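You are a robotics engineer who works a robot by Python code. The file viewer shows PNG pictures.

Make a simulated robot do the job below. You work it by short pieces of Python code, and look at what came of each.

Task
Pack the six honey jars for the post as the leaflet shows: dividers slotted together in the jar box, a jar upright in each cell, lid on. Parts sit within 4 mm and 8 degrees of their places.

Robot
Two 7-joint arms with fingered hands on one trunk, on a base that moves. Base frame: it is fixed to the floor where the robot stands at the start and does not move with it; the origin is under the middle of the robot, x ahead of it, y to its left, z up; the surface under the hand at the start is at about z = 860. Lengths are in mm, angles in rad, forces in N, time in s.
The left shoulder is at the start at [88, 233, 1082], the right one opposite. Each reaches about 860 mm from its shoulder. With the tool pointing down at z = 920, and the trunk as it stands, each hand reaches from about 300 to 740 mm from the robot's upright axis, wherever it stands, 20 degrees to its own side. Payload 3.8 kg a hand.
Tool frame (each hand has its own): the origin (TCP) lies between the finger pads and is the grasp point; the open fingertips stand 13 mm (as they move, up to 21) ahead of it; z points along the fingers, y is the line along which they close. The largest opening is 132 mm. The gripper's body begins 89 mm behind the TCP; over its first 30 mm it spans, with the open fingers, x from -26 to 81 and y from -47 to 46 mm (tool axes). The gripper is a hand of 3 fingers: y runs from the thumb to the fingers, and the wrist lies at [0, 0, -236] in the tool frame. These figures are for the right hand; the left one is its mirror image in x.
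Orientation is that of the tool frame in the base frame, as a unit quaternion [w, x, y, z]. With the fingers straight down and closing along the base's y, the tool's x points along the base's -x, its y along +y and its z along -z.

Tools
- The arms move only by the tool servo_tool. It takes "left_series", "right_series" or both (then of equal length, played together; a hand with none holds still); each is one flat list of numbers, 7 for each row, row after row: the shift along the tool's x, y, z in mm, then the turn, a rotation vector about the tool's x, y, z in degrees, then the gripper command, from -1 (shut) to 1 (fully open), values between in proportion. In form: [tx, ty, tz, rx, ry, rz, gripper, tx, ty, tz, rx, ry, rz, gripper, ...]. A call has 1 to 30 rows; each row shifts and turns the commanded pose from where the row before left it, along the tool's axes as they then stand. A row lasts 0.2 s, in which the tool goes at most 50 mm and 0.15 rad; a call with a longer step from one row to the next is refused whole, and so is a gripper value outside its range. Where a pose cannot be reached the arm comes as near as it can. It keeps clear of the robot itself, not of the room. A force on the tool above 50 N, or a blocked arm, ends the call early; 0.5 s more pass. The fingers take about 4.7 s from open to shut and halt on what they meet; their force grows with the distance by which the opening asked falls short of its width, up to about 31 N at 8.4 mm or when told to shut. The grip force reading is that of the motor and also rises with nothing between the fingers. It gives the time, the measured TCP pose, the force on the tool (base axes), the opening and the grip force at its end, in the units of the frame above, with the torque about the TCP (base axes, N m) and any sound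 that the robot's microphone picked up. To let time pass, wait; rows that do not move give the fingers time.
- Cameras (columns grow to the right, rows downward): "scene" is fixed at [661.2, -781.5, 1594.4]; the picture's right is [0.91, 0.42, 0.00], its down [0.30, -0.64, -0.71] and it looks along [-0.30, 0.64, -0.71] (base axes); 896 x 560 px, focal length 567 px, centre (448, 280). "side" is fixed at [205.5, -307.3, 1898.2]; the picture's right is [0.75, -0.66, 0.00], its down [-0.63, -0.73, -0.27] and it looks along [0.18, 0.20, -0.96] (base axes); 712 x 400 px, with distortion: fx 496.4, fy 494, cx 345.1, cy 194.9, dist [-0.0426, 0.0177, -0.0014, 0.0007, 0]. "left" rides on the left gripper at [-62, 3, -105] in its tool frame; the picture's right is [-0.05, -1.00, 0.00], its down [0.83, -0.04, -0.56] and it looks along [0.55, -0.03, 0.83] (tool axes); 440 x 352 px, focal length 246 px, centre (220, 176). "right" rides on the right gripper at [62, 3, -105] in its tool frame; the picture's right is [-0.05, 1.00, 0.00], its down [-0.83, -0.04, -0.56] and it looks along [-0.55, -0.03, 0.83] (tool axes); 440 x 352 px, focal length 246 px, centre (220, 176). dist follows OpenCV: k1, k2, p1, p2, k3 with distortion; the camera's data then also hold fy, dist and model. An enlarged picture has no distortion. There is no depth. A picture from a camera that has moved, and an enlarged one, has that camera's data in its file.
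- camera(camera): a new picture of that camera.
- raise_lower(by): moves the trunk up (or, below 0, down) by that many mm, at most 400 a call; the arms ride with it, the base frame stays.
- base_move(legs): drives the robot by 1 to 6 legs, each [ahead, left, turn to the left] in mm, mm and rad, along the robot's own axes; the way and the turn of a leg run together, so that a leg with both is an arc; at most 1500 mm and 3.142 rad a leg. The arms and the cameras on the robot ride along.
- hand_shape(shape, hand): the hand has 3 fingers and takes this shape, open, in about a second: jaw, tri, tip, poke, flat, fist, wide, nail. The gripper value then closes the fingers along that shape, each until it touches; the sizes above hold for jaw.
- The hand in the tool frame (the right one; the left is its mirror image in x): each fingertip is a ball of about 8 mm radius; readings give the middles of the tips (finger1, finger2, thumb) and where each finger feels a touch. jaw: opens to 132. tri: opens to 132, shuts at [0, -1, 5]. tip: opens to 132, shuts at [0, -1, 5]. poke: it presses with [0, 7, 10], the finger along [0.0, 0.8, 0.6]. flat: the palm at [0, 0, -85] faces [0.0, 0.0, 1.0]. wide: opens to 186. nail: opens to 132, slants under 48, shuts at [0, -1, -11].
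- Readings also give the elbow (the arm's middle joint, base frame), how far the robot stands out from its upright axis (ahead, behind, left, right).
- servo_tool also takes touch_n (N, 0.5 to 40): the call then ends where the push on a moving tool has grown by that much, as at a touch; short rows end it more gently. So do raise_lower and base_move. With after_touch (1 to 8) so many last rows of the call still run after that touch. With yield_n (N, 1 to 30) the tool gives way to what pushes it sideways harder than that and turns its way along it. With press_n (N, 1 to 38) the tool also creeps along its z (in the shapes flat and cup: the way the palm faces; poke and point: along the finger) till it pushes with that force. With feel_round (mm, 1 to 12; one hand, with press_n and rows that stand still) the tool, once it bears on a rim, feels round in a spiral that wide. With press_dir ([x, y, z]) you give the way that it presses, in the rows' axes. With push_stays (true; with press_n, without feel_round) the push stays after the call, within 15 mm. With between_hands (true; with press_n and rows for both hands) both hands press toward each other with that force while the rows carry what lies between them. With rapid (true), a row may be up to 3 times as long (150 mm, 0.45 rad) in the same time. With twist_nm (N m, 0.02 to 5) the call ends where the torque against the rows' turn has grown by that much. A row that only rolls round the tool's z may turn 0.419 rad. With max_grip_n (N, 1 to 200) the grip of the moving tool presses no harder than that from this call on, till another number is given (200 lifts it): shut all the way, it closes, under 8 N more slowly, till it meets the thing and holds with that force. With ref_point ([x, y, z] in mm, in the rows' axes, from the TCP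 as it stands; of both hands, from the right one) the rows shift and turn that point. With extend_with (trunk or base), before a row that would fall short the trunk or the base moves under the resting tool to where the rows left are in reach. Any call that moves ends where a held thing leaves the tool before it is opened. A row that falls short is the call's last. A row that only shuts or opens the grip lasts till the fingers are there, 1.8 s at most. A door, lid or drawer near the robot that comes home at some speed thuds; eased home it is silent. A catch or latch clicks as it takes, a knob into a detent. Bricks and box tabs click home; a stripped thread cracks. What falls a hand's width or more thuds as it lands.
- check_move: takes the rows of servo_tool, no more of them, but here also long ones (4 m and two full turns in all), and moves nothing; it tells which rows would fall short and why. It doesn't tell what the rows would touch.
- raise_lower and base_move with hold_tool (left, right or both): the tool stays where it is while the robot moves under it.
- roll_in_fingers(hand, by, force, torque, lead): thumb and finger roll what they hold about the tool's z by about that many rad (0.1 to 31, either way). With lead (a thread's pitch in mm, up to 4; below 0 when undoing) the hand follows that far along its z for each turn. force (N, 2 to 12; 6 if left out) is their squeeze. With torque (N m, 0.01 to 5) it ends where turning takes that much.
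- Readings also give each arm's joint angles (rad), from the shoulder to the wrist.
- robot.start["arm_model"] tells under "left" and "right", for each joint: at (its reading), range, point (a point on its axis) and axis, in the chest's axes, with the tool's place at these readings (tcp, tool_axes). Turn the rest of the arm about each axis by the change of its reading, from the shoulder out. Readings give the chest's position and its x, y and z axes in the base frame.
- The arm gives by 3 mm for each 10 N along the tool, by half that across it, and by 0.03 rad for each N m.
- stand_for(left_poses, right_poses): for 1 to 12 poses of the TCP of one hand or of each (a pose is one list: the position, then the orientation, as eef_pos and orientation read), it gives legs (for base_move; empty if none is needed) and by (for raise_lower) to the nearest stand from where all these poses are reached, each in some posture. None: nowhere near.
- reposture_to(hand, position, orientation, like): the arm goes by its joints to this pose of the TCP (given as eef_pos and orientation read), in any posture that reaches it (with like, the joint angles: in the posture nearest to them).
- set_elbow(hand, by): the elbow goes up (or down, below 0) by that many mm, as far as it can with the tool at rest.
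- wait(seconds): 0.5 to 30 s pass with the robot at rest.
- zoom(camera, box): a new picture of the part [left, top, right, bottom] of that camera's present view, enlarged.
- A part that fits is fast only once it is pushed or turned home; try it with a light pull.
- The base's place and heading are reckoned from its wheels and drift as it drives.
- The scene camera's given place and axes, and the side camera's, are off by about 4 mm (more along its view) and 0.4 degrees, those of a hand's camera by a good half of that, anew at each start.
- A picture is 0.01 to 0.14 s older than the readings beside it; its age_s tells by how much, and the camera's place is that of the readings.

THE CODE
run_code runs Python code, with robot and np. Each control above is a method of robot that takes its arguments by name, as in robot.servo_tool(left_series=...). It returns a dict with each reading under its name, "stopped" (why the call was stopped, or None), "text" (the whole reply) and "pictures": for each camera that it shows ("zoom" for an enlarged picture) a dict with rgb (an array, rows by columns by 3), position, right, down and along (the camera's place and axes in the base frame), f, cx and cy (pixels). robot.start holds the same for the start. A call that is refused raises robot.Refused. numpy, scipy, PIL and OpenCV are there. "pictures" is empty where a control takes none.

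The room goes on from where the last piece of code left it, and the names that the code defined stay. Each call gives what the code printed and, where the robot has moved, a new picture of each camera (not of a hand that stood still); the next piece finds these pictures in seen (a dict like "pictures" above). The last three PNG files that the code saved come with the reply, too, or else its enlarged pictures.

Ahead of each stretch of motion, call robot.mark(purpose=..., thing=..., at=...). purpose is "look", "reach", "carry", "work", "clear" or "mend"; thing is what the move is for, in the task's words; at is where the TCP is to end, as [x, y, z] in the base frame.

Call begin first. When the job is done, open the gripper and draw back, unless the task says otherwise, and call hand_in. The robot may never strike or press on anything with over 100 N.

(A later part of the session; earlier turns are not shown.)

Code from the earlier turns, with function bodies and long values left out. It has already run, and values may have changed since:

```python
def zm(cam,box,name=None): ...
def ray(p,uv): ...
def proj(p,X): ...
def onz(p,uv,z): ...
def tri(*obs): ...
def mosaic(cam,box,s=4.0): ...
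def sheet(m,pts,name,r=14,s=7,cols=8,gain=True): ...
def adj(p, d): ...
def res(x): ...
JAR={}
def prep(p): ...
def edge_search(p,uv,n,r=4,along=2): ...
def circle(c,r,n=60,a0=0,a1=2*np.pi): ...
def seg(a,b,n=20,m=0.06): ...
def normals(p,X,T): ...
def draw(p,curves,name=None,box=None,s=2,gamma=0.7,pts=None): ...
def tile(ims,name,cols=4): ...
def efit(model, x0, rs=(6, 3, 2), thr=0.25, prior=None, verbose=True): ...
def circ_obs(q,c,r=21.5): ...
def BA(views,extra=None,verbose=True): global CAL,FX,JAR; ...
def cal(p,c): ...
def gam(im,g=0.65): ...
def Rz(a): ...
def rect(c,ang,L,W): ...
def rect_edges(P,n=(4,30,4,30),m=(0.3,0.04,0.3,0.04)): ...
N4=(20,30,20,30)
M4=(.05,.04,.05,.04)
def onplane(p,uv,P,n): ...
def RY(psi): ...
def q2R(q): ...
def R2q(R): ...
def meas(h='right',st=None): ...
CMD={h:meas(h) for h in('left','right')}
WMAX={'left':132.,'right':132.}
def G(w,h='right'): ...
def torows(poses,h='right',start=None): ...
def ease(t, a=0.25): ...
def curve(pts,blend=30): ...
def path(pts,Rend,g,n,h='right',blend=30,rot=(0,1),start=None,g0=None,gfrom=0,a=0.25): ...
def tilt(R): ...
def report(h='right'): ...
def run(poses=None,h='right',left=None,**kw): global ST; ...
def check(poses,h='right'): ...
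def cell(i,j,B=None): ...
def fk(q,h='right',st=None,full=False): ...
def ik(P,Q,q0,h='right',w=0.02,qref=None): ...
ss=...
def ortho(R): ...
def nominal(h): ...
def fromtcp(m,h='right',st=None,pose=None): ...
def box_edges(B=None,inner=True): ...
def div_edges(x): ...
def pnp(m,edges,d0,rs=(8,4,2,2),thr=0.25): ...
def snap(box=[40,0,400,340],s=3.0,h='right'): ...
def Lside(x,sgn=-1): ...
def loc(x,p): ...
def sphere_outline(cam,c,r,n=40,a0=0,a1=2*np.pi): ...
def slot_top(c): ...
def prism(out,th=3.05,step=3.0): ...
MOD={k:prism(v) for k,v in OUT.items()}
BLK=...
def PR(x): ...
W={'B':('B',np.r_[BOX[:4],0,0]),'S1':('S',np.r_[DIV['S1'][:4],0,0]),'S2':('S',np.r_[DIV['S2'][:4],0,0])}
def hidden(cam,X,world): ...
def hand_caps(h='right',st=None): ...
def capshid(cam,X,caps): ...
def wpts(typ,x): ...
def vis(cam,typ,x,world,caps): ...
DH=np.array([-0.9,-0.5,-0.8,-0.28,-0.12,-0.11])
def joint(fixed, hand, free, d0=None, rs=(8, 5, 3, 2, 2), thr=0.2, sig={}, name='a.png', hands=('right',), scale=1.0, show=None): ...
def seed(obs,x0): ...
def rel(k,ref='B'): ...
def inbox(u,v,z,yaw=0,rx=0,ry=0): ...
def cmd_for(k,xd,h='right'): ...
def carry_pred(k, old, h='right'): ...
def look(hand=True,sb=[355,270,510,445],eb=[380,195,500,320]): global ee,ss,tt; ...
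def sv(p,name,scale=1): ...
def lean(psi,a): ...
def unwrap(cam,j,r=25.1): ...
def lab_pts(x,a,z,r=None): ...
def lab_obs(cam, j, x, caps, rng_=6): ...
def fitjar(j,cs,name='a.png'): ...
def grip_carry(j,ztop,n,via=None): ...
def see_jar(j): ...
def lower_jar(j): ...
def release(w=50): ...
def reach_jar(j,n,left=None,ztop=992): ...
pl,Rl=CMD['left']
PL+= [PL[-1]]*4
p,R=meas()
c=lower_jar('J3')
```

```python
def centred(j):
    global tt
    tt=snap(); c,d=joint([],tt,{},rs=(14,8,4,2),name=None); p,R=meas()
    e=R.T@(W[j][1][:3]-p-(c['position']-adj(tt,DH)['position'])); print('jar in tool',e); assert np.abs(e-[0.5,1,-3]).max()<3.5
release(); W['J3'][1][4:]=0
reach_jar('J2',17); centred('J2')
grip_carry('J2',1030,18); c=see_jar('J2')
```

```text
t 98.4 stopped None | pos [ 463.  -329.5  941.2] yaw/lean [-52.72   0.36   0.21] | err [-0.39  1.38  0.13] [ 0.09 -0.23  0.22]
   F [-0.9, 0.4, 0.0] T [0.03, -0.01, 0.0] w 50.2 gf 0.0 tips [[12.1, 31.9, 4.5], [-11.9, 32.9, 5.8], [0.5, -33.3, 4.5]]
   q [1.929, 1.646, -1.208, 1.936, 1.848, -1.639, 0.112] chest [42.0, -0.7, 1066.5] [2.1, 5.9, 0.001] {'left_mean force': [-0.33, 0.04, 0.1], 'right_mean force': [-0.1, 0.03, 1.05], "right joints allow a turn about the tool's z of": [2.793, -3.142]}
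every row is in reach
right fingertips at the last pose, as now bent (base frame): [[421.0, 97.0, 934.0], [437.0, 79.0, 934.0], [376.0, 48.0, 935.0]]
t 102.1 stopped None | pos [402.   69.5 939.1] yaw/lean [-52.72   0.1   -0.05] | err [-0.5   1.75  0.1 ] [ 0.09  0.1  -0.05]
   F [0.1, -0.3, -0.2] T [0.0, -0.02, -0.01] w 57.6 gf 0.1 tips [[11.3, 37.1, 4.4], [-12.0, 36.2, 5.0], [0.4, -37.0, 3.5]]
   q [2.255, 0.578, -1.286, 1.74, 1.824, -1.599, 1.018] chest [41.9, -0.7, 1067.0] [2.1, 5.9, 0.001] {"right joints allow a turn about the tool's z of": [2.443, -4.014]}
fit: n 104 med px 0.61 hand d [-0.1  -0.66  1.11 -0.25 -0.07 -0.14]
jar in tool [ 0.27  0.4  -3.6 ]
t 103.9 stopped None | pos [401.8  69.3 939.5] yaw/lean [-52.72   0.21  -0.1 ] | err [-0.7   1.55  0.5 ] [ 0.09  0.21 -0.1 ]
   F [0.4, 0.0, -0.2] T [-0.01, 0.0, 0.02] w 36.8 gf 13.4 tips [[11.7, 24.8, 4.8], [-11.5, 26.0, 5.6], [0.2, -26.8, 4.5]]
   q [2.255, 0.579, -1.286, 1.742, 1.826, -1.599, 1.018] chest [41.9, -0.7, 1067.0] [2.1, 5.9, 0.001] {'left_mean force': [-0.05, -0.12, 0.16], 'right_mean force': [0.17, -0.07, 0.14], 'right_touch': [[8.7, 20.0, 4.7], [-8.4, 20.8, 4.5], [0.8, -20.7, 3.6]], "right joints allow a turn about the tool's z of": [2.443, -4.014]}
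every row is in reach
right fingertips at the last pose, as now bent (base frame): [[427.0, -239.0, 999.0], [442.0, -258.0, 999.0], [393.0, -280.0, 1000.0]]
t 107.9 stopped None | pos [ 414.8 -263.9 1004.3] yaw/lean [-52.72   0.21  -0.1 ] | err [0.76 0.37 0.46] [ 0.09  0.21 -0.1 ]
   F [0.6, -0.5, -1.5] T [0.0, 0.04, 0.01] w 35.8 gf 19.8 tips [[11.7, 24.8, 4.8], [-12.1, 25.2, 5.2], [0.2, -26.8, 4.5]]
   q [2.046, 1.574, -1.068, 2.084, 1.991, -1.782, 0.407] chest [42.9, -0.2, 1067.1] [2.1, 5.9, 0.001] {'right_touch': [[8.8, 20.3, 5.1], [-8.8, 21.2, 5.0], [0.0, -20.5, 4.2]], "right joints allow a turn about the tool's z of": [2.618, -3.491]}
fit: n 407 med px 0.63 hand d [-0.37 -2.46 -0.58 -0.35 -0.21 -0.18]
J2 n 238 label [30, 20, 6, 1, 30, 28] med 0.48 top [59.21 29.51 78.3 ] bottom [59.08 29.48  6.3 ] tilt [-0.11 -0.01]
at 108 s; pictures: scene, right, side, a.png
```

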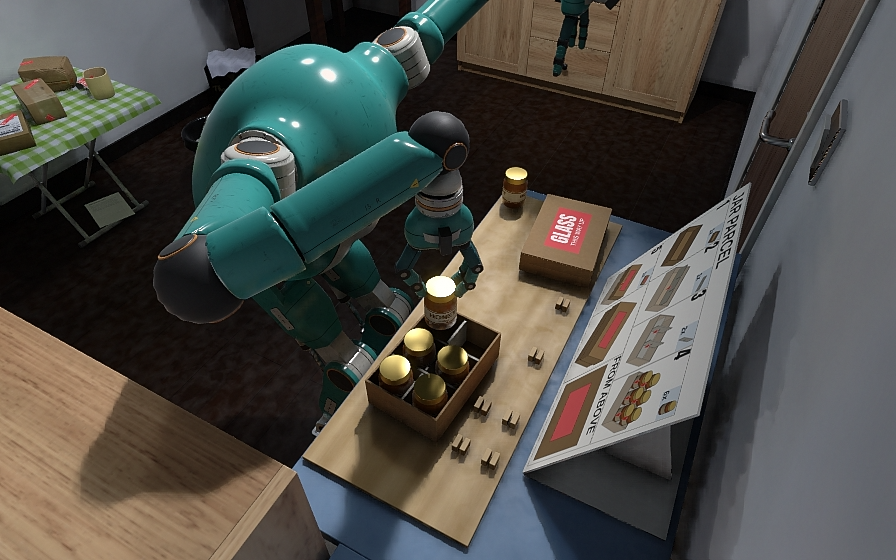

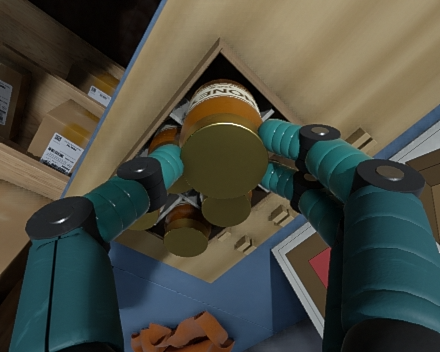

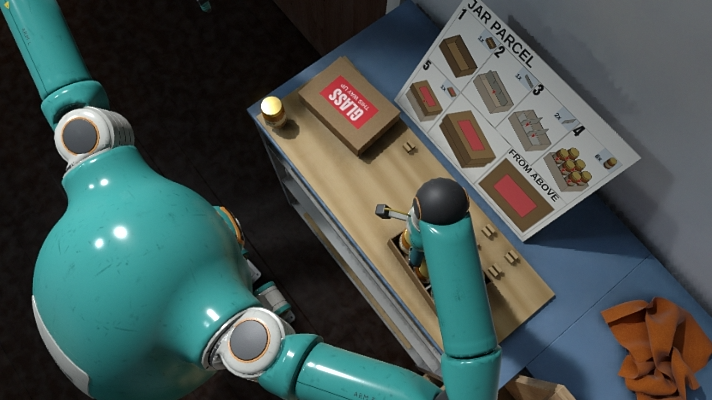

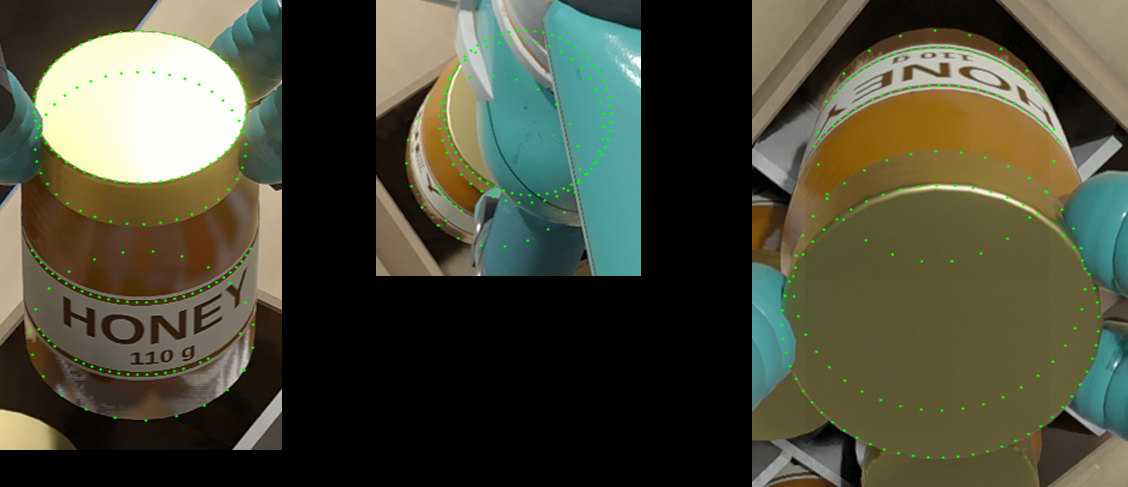

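```python
c=lower_jar('J2')
```

```text
t 111.1 stopped None | pos [ 412.9 -263.   943.4] yaw/lean [-52.72   0.21  -0.1 ] | err [-1.14  1.38  1.16] [ 0.09  0.1  -0.12]
   F [0.6, -0.2, 1.1] T [-0.03, 0.02, -0.03] w 35.8 gf 20.1 tips [[11.7, 24.8, 4.8], [-12.1, 25.2, 5.2], [0.2, -26.8, 4.5]]
   q [1.915, 1.59, -1.105, 2.169, 1.883, -1.646, 0.414] chest [42.8, -0.1, 1067.1] [2.1, 5.9, 0.001] {'right_touch': [[8.6, 20.6, 4.9], [-9.4, 20.9, 5.0], [0.2, -21.3, 4.6]], "right joints allow a turn about the tool's z of": [2.618, -3.491]}
fit: n 437 med px 0.66 hand d [ 1.03 -1.07  0.49 -0.5  -0.28 -0.2 ]
J2 n 131 label [15] med 0.48 top [58.99 29.22 17.48] bottom [ 57.48  28.99 -54.51] tilt [-1.21 -0.02]
at 111 s; pictures: scene, right, side, a.png
```

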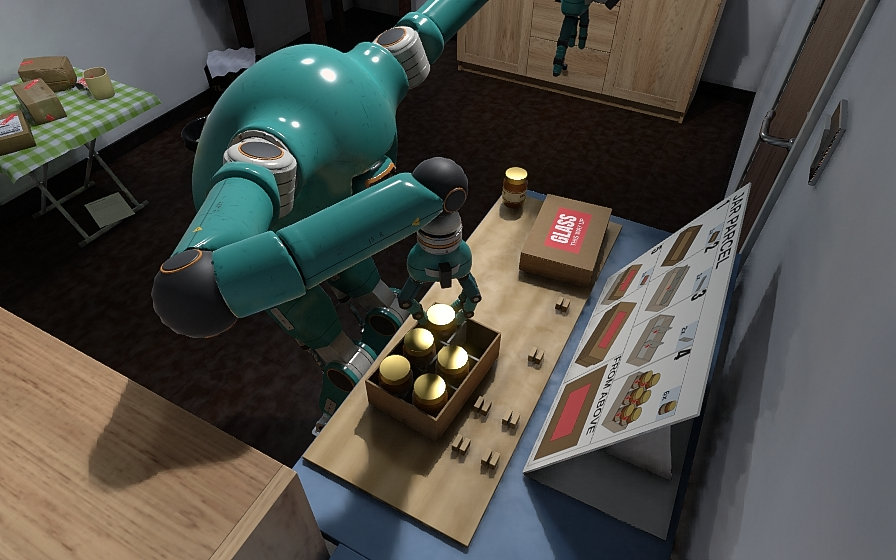

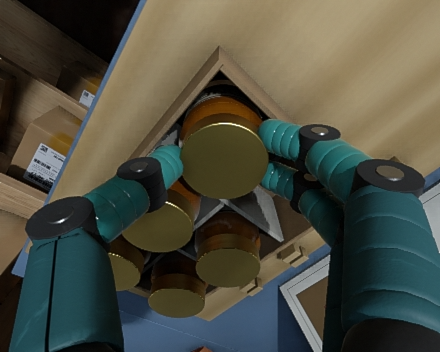

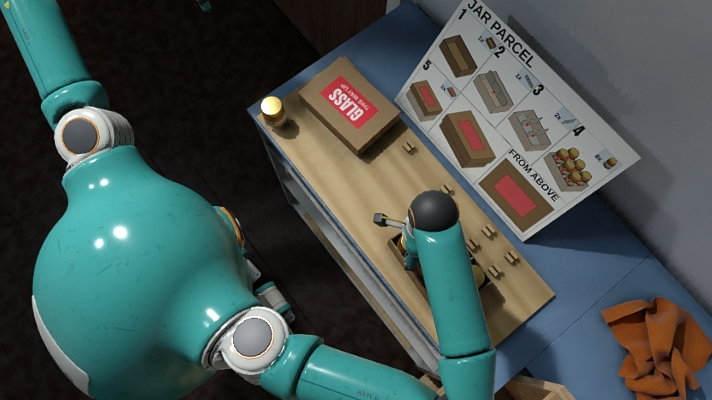

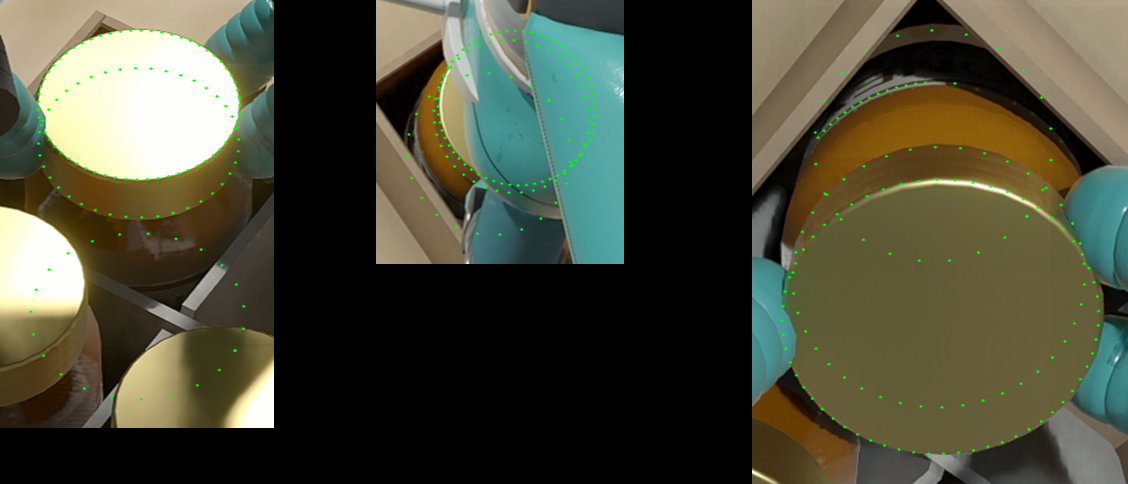

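```python
release(); W['J2'][1][4:]=0; 
reach_jar('J1',17); centred('J1'); tJ1=tt; 
look(hand=False,sb=[345,255,520,455]); sv(gam(ss['rgb']),'b.png')
grip_carry('J1',1030,20); c=see_jar('J1')
```

```text
t 112.2 stopped None | pos [ 414.8 -262.7  942.8] yaw/lean [-52.72   0.1   -0.05] | err [0.76 1.68 0.56] [ 0.09 -0.   -0.06]
   F [-0.3, -0.5, -0.5] T [0.02, 0.0, -0.03] w 49.5 gf 0.1 tips [[11.9, 32.9, 5.0], [-12.2, 32.7, 5.2], [0.2, -33.9, 4.5]]
   q [1.913, 1.59, -1.107, 2.171, 1.881, -1.644, 0.412] chest [42.9, -0.1, 1067.1] [2.1, 5.9, 0.001] {'left_mean force': [-0.02, 0.14, -0.25], 'right_mean force': [0.22, -0.29, 1.06], "right joints allow a turn about the tool's z of": [2.618, -3.491]}
every row is in reach
right fingertips at the last pose, as now bent (base frame): [[409.0, 173.0, 934.0], [424.0, 154.0, 934.0], [363.0, 123.0, 935.0]]
t 115.9 stopped None | pos [389.1 144.4 938.4] yaw/lean [-52.72   0.21  -0.1 ] | err [-1.14  1.54 -0.6 ] [ 0.09  0.21 -0.1 ]
   F [0.0, -0.9, -0.2] T [0.02, -0.01, -0.01] w 57.4 gf 0.1 tips [[11.5, 36.2, 4.6], [-12.1, 36.9, 5.5], [-0.3, -37.8, 3.6]]
   q [2.313, 0.351, -1.299, 1.513, 1.817, -1.595, 1.025] chest [42.9, -0.1, 1067.1] [2.1, 5.9, 0.001] {"right joints allow a turn about the tool's z of": [2.443, -4.014]}
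fit: n 75 med px 0.5 hand d [ 0.77 -0.71  1.16 -0.34 -0.1  -0.12]
jar in tool [ 0.09  0.17 -4.28]
t 117.5 stopped None | pos [388.9 144.2 938.6] yaw/lean [-52.72   0.1   -0.05] | err [-1.34  1.34 -0.4 ] [ 0.09  0.1  -0.05]
   F [-0.1, 0.1, 0.3] T [0.0, -0.02, 0.01] w 35.6 gf 19.5 tips [[12.3, 25.5, 5.5], [-12.1, 25.7, 5.7], [-0.5, -25.7, 3.6]]
   q [2.313, 0.351, -1.299, 1.515, 1.819, -1.595, 1.025] chest [42.8, -0.1, 1067.1] [2.1, 5.9, 0.001] {'left_mean force': [-0.06, 0.05, 0.17], 'right_mean force': [-0.21, 0.05, 0.16], 'right_touch': [[8.4, 20.6, 4.7], [-10.0, 20.8, 5.2], [-0.1, -19.9, 4.0]], "right joints allow a turn about the tool's z of": [2.443, -4.014]}
every row is in reach
right fingertips at the last pose, as now bent (base frame): [[486.0, -246.0, 999.0], [501.0, -265.0, 999.0], [452.0, -287.0, 1000.0]]
t 121.8 stopped None | pos [ 471.9 -271.2 1002.3] yaw/lean [-52.72   0.21  -0.1 ] | err [-0.7   1.06 -1.62] [ 0.09  0.21 -0.1 ]
   F [-0.2, 0.5, -1.9] T [-0.01, -0.01, -0.01] w 35.6 gf 19.8 tips [[12.7, 25.0, 5.0], [-12.1, 25.7, 5.7], [-0.5, -25.7, 3.6]]
   q [2.103, 1.482, -1.185, 1.864, 1.915, -1.784, 0.265] chest [42.9, -0.7, 1065.9] [2.1, 5.9, 0.001] {'right_touch': [[9.1, 20.8, 4.6], [-9.8, 21.7, 4.7], [0.4, -20.3, 3.5]], "right joints allow a turn about the tool's z of": [2.793, -3.316]}
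fit: n 538 med px 0.61 hand d [-0.06 -0.25 -1.15 -0.38 -0.16 -0.25]
J1 n 257 label [30, 22, 10, 3, 30, 20] med 0.57 top [ 58.68 -30.13  78.46] bottom [ 58.51 -29.45   6.47] tilt [-0.06  0.56]
at 122 s; pictures: scene, right, side, b.png, a.png
```

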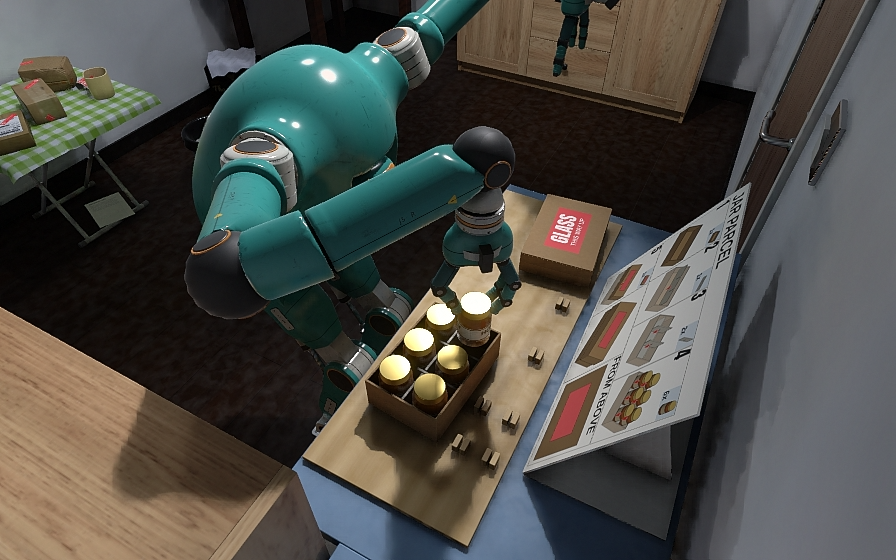

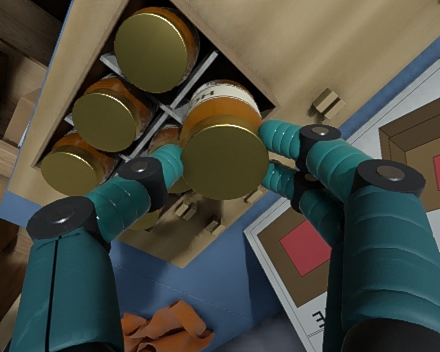

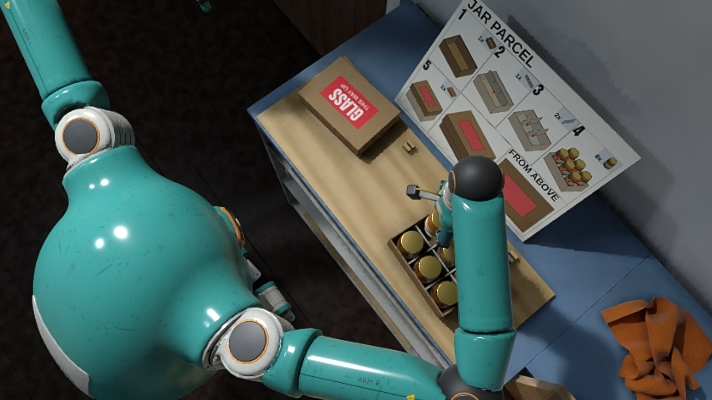

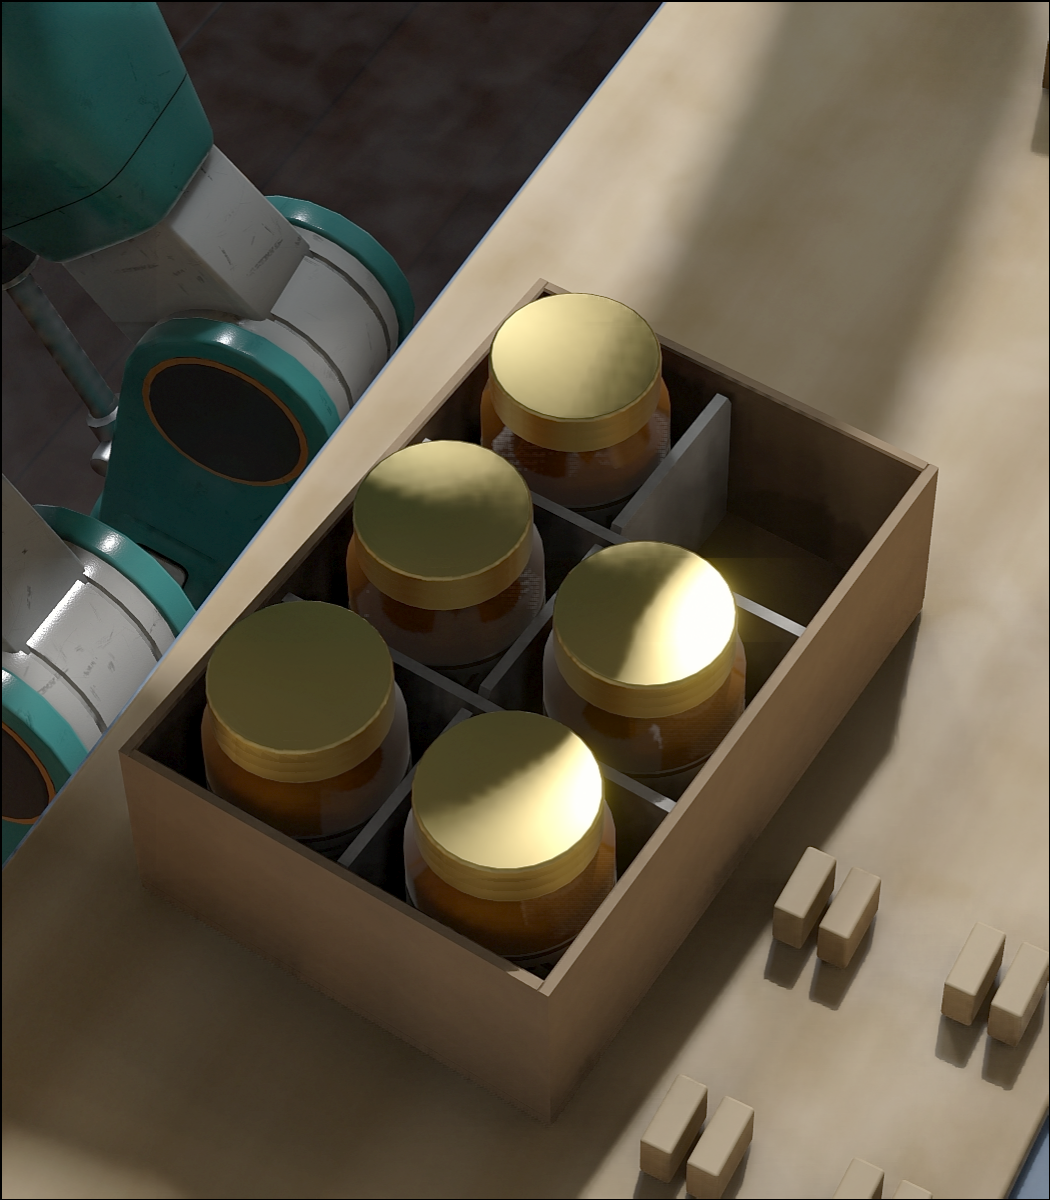

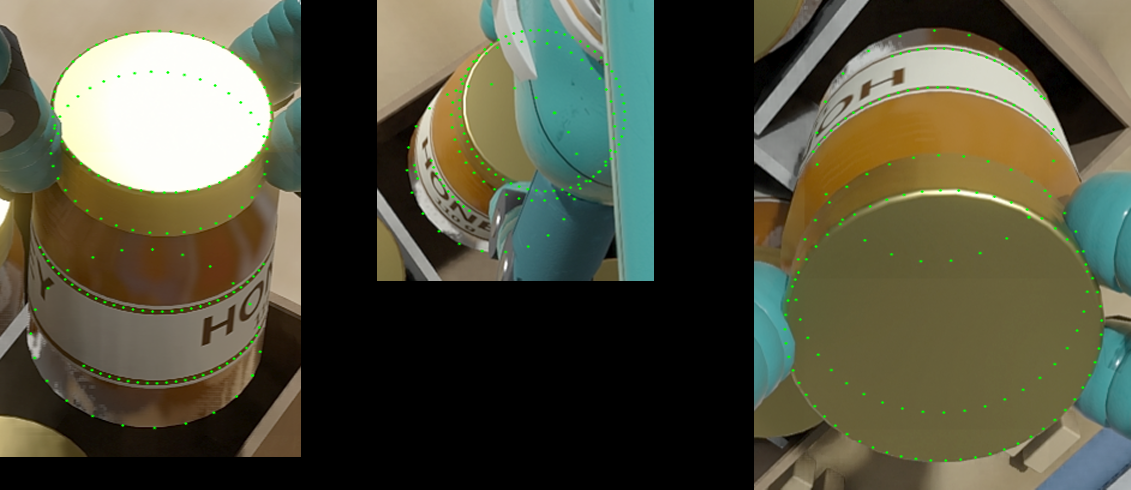

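```python
c=lower_jar('J1')
sl=cal(mosaic('scene',[505,185,625,295],6),'scene'); el=cal(mosaic('side',[290,45,410,165],6),'side')
lc=np.mean([FX[k] for k in('LA','LB','LC','LD')],0)
def lid_edges(x):
    top=rect(x[:3],x[3],x[4],x[5]); bot=[t-[0,0,x[6]] for t in top]
    # corners: 0 (+u,+v), 1 (+u,-v), 2 (-u,-v), 3 (-u,+v)
    return [(v,*rect_edges(top,N4,M4)) for v in(sl,el)]+[(sl,*seg(bot[2],bot[3])),(sl,*seg(bot[1],bot[2])),(el,*seg(bot[3],bot[0])),(el,*seg(bot[2],bot[3]))]
LID=efit(lid_edges,np.r_[lc,92.9,188.25,128.85,42.6],rs=(4,3,2)); print(LID)
tile([draw(v,[X for p,X,T in lid_edges(LID) if p is v],s=1.4) for v in(sl,el)],'b.png',2)
sv(gam(tJ1['rgb']),'c.png',0.8)
```

```text
t 124.9 stopped None | pos [ 473.  -271.7  941.5] yaw/lean [-52.72   0.21  -0.61] | err [ 0.86  0.07 -0.65] [ 0.09  0.14 -0.06]
   F [0.1, 0.4, -0.9] T [0.0, 0.01, -0.02] w 35.6 gf 20.3 tips [[12.7, 25.0, 5.0], [-12.1, 25.7, 5.7], [-0.5, -25.7, 3.6]]
   q [1.977, 1.501, -1.21, 1.95, 1.833, -1.646, 0.278] chest [42.8, -0.7, 1065.9] [2.1, 5.9, 0.001] {'right_touch': [[8.6, 21.0, 5.2], [-9.7, 20.7, 4.5], [0.1, -19.4, 3.5]], "right joints allow a turn about the tool's z of": [2.618, -3.316]}
fit: n 291 med px 0.75 hand d [-0.56 -0.8  -1.41 -0.38 -0.1  -0.07]
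J1 n 148 label [7, 13] med 0.57 top [ 58.76 -30.59  18.16] bottom [ 57.54 -30.45 -53.83] tilt [-0.95  0.24]
  n 276 median px 0.12
[529.42  54.99 911.65  92.91 188.27 129.29  43.14]
at 125 s; pictures: scene, right, side, a.png, b.png, c.png
```

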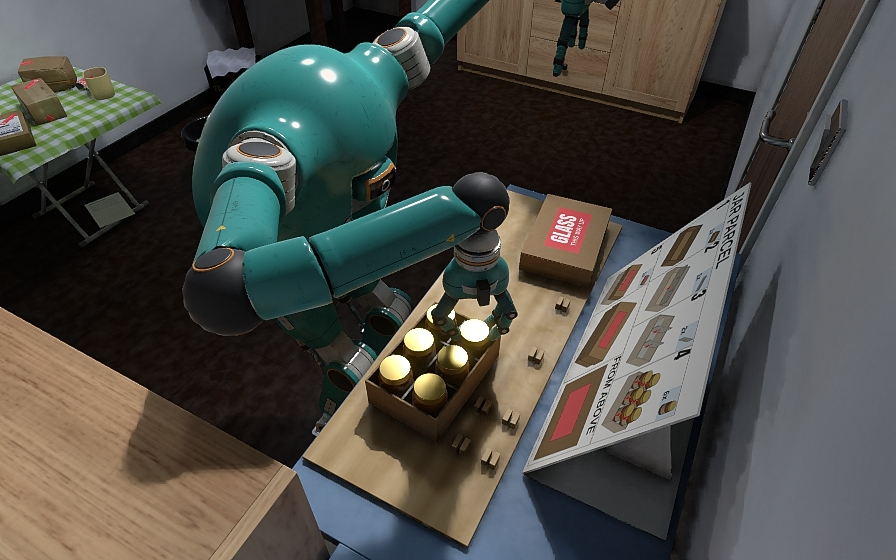

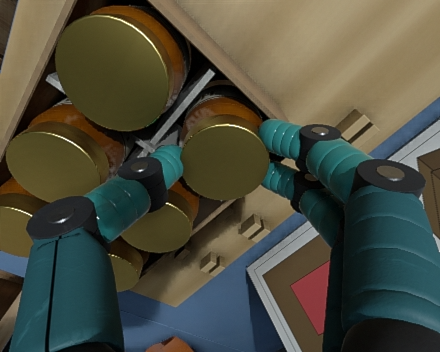

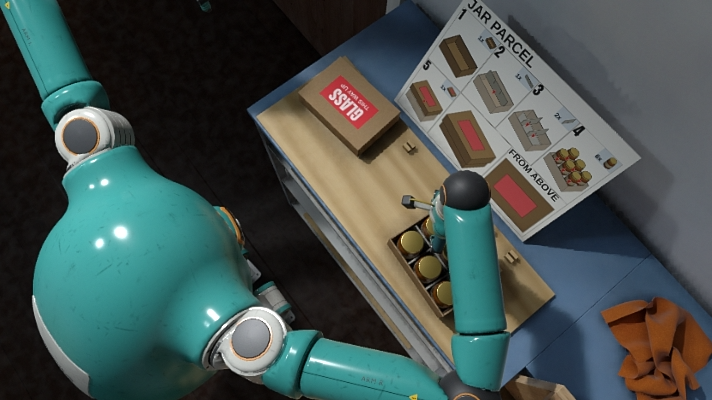

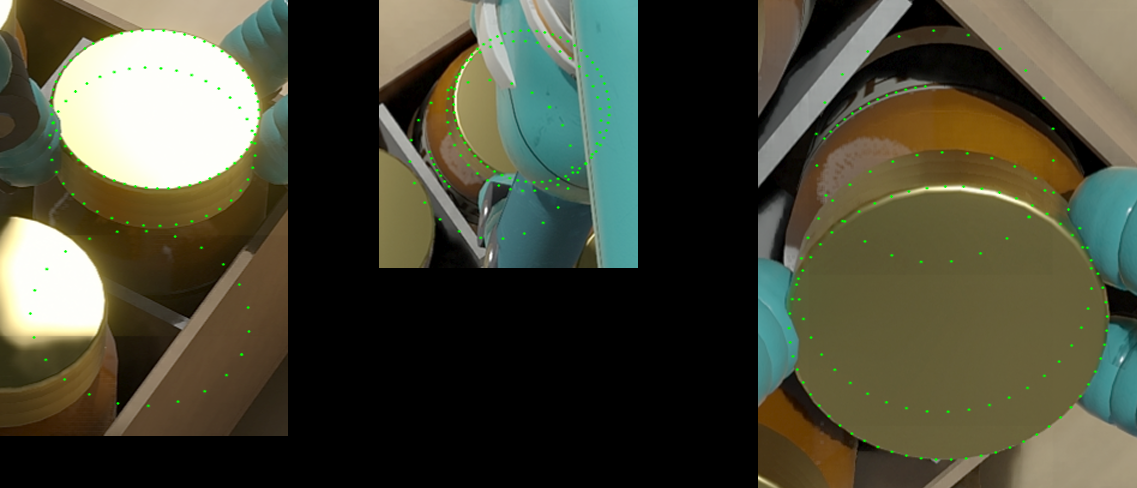

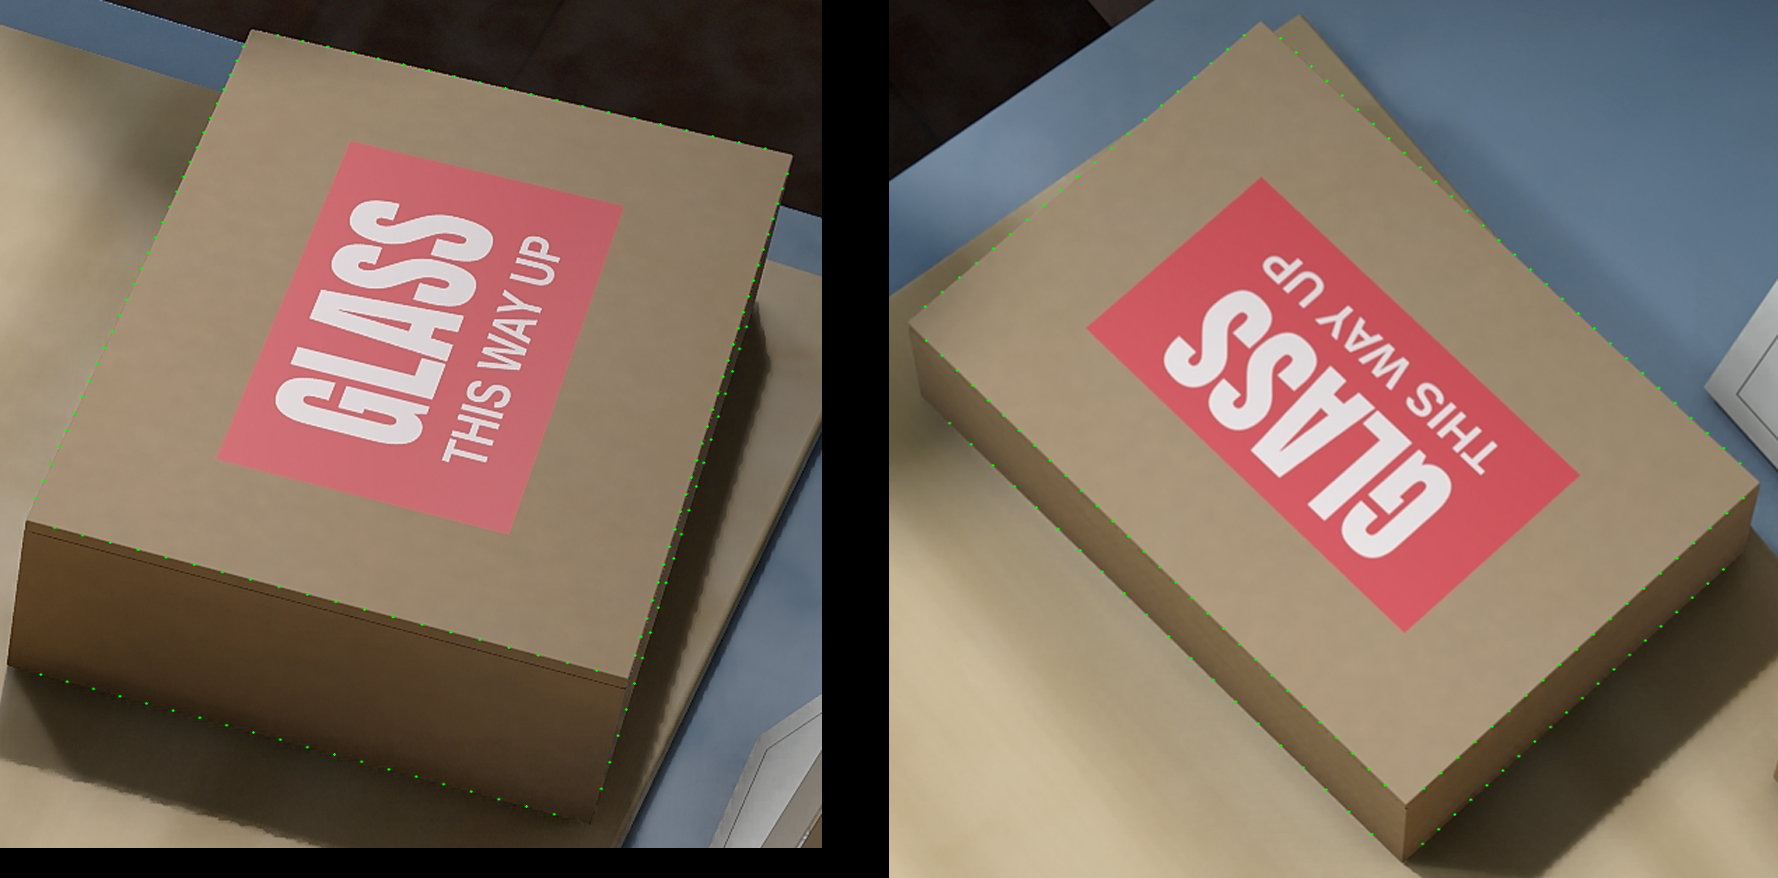

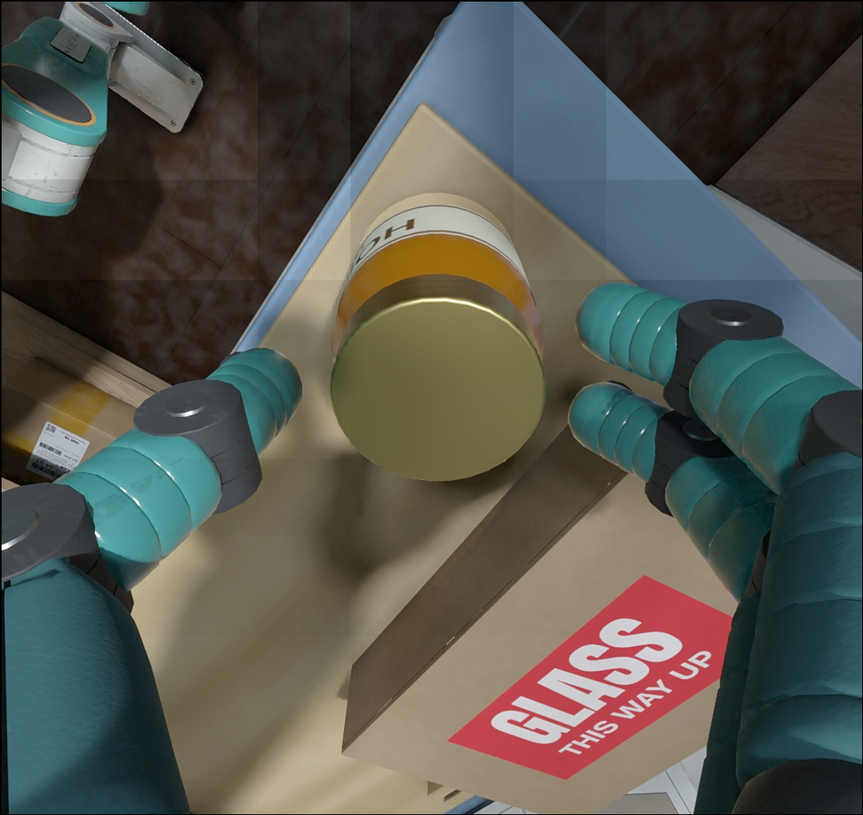

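```python
p0,R_=CMD['right']; p0=p0-[0,0,0.6]
robot.mark(purpose='clear',thing='honey jar',at=(p0+[0,0,35]).tolist()); run([(p0,R_,-1),(p0,R_,G(50))]); W['J1'][1][4:]=0
RLid=RY(LID[3]-180); gl=np.r_[LID[:2],903.]+RLid@np.array([-0.8,0,0])
robot.mark(purpose='reach',thing='lid',at=gl.tolist())
P=path([np.r_[p0[:2],995],np.r_[gl[:2],995],np.r_[gl[:2],955]],RLid,1.0,18,blend=[(26,60),(70,30)],rot=(0.1,0.9),a=0.3,g0=G(50),gfrom=0.06)
t=robot.check_move(right_series=torows(P))['text']; print(t); assert t.startswith('every row')
run(P)
ST=robot.hand_shape(shape='wide',hand='right'); WMAX['right']=186.; report()
look(sb=[345,255,520,455])
fr={'B':[0,1,3],'L':[0,1,3],'S1':[0,1,3],'S2':[0,1,3]}; fr.update({j:[0,1,2] for j in JAR})
c,d=joint([ss,ee],None,fr,rs=(6,3,2,2),scale=1.0)
for k in W: print(k,rel(k))
sv(gam(tt['rgb']),'c.png',0.8)
```

```text
t 126.2 stopped None | pos [ 472.7 -272.   940.5] yaw/lean [-52.72   0.21  -0.61] | err [ 0.56 -0.23 -1.05] [ 0.09  0.14 -0.06]
   F [-1.1, 0.3, 0.0] T [-0.01, -0.01, 0.02] w 49.5 gf 0.1 tips [[11.7, 32.9, 5.1], [-11.6, 33.1, 4.6], [-0.5, -33.9, 4.0]]
   q [1.976, 1.501, -1.21, 1.951, 1.831, -1.644, 0.278] chest [42.8, -0.7, 1065.9] [2.1, 5.9, 0.001] {"right joints allow a turn about the tool's z of": [2.618, -3.316]}
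every row is in reach
right fingertips at the last pose, as now bent (base frame): [[562.0, 68.0, 950.0], [563.0, 44.0, 950.0], [496.0, 53.0, 951.0]]
t 130.3 stopped None | pos [530.1  55.9 953.5] yaw/lean [-86.92   0.     0.  ] | err [ 0.64  1.71 -1.5 ] [ 0.17 -0.   -0.  ]
   F [0.5, 0.1, 0.0] T [0.0, 0.01, -0.01] w 131.3 gf 0.1 tips [[12.2, 74.1, 5.1], [-11.7, 74.0, 4.2], [-0.4, -75.8, 3.8]]
   q [2.278, 0.531, -1.354, 1.248, 1.815, -1.649, 1.169] chest [42.9, -0.7, 1065.7] [2.1, 5.9, 0.001] {"right joints allow a turn about the tool's z of": [1.92, -4.189]}
t 131.2 stopped None | pos [530.1  55.9 954. ] yaw/lean [-86.92   0.     0.  ] | err [ 0.64  1.71 -1.  ] [ 0.17 -0.   -0.  ]
   F [-0.2, -0.4, -0.4] T [0.01, -0.05, -0.01] w 185.0 gf 0.0 tips [[11.8, 100.7, -12.0], [-11.8, 101.8, -12.3], [0.2, -100.0, -15.5]]
   q [2.278, 0.532, -1.354, 1.248, 1.815, -1.649, 1.169] chest [42.8, -0.7, 1065.8] [2.1, 5.9, 0.001] {}
fit: n 1962 med px 0.43 hand d [-0.9  -0.5  -0.8  -0.28 -0.12 -0.11]
   B [ 436.1  -325.28  926.86   82.24    0.      0.  ] sd [0.04 0.06 0.05]
   L [ 436.33 -326.02  923.25   82.29    0.02    0.  ] sd [0.05 0.1  0.05]
   S1 [ 432.45 -355.2   922.43  171.81    0.34   -0.03] sd [0.26 0.07 0.09]
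   S2 [ 440.5  -296.05  922.58  172.55    0.1    -0.05] sd [0.31 0.07 0.11]
   J1 [ 474.75 -271.07  944.97    0.      0.      0.  ] sd [0.09 0.15 0.23]
   J2 [ 415.24 -263.17  944.72    0.      0.      0.  ] sd [0.12 0.14 0.22]
   J3 [ 465.47 -329.65  945.      0.      0.      0.  ] sd [0.1  0.12 0.2 ]
   J4 [ 407.15 -321.16  944.51    0.      0.      0.  ] sd [0.11 0.14 0.23]
   J5 [ 399.07 -380.41  945.22   -0.      0.      0.  ] sd [0.13 0.12 0.23]
   J6 [ 457.38 -388.39  945.23    0.      0.      0.  ] sd [0.1 0.1 0.2]
B [0. 0. 0. 0. 0. 0.]
S2 [29.55 -0.41 -4.28 90.31  0.1  -0.05]
L [-0.71 -0.33 -3.61  0.05  0.02  0.  ]
S1 [-30.14  -0.43  -4.44  89.56   0.34  -0.03]
J5 [-59.62  29.25  18.36 -82.24   0.     0.  ]
J6 [-59.66 -29.61  18.36 -82.24   0.     0.  ]
J4 [  0.17  29.24  17.65 -82.24   0.     0.  ]
J3 [ -0.37 -29.7   18.14 -82.24   0.     0.  ]
J2 [ 58.73  29.05  17.86 -82.24   0.     0.  ]
J1 [ 58.93 -30.98  18.1  -82.24   0.     0.  ]
at 131 s; pictures: scene, right, side, a.png, c.png
```

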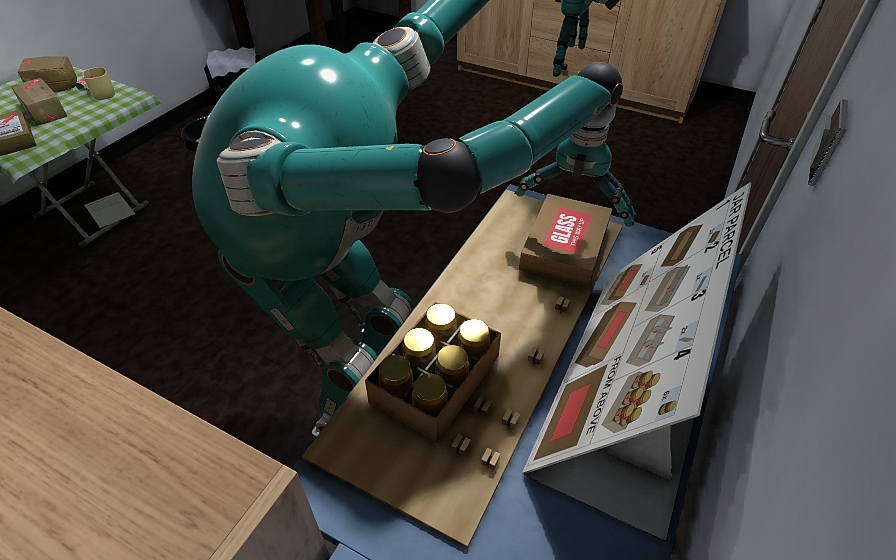

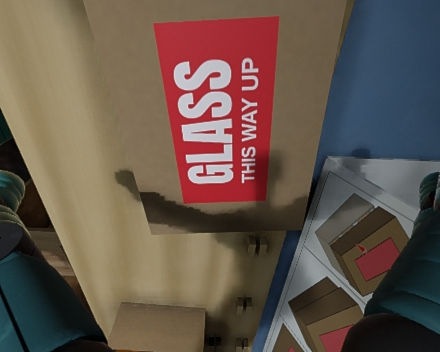

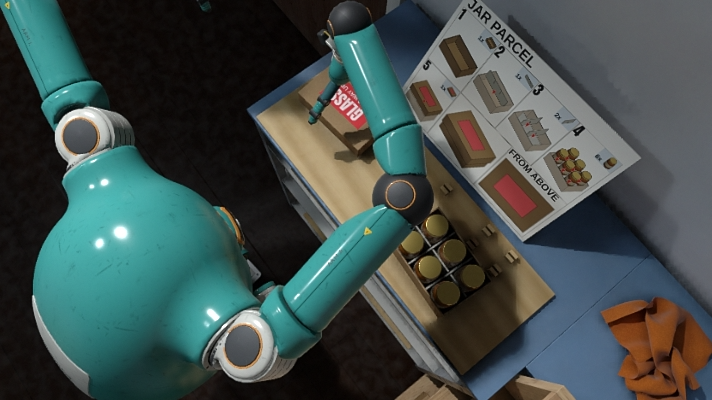

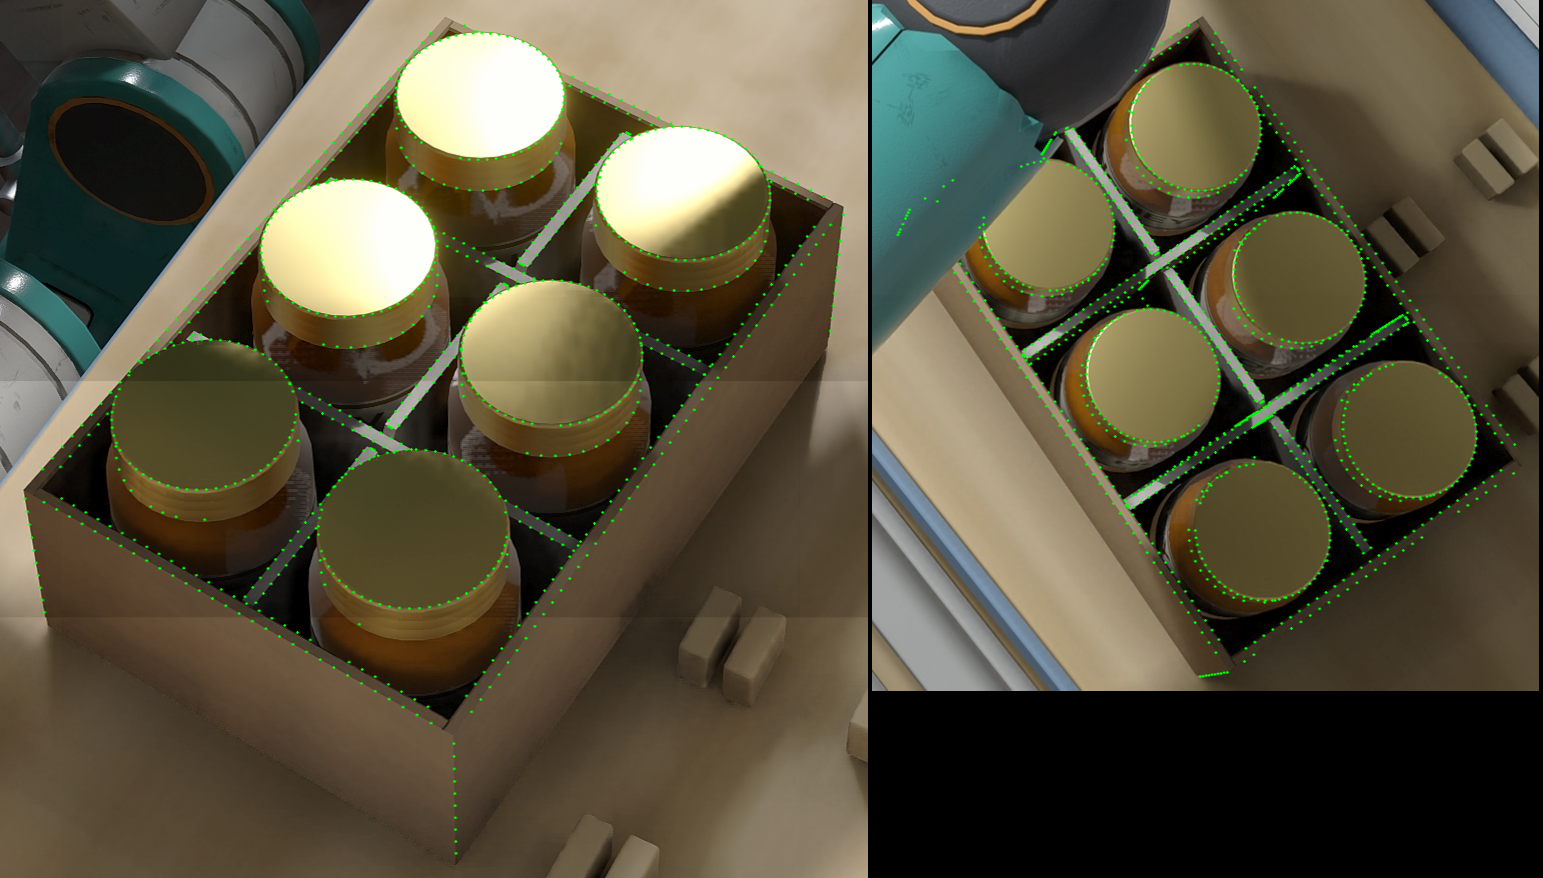

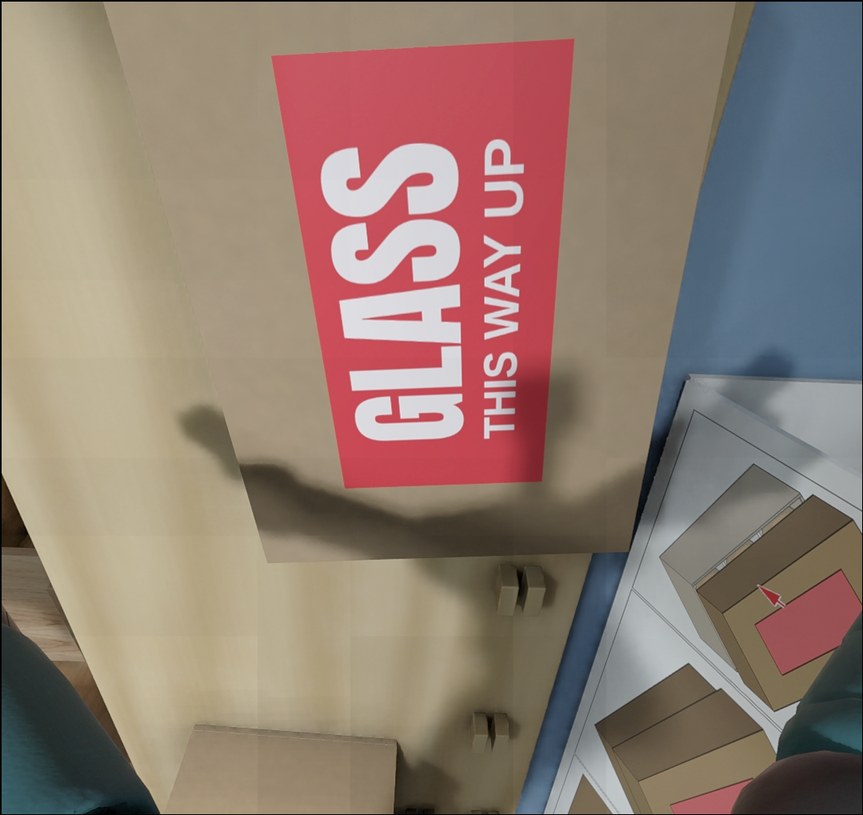

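```python
sB,eB=ss,ee
top=rect([0,0,0],0,LID[4],LID[5]); HL=42.7; bot=[t-[0,0,HL] for t in top]
pl_,Rl_=LID[:3],Rz(LID[3])
lx=efit(lambda x:[(v,*rect_edges(rect(pl_+Rl_@np.array([x[0],x[1],x[4]]),LID[3],x[2],x[3]),N4,M4)) for v in(sl,el)],[0,0,120,64,0.2],rs=(5,3,2)); print('label',lx)
es=[rect_edges(top,(30,45,30,45),M4),rect_edges(bot,(30,45,30,45),M4),rect_edges(rect([lx[0],lx[1],max(lx[4],0)],0,lx[2],lx[3]),N4,M4)]+[seg(a,b,10) for a,b in zip(top,bot)]
MOD['D']=(np.vstack([e[0] for e in es]),np.vstack([e[1] for e in es])); BLK['D']=[((-LID[4]/2,-LID[5]/2,-HL),(LID[4]/2,LID[5]/2,0))]
W['D']=('D',np.r_[LID[:4],0,0])
c,d=joint([],tt,{},rs=(14,8,4,2),name=None); p,R=meas()
print('lid in tool',R.T@(W['D'][1][:3]-p-(c['position']-adj(tt,DH)['position'])))
gl=np.r_[gl[:2],902.]
run(path([gl],RLid,G(146),7))
```

```text
n 200 median px 0.08
label [ -0.05  -0.03 120.28  64.15   0.31]
fit: n 208 med px 0.1 hand d [-0.96 -0.29 -1.24 -0.12 -0.13 -0.13]
lid in tool [-0.94 -0.67 42.83]
t 133.1 stopped None | pos [530.3  54.  901.8] yaw/lean [-86.92   0.     0.  ] | err [ 0.84 -0.19 -0.2 ] [ 0.17 -0.   -0.  ]
   F [0.6, -0.2, -1.0] T [0.0, 0.0, 0.01] w 143.7 gf 0.1 tips [[12.2, 79.8, 2.0], [-11.8, 80.4, 1.6], [-0.2, -81.7, -0.3]]
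   q [2.19, 0.527, -1.379, 1.304, 1.749, -1.574, 1.197] chest [42.8, -0.7, 1065.8] [2.1, 5.9, 0.001] {"right joints allow a turn about the tool's z of": [1.745, -4.189]}
at 133 s; pictures: scene, right, side
```

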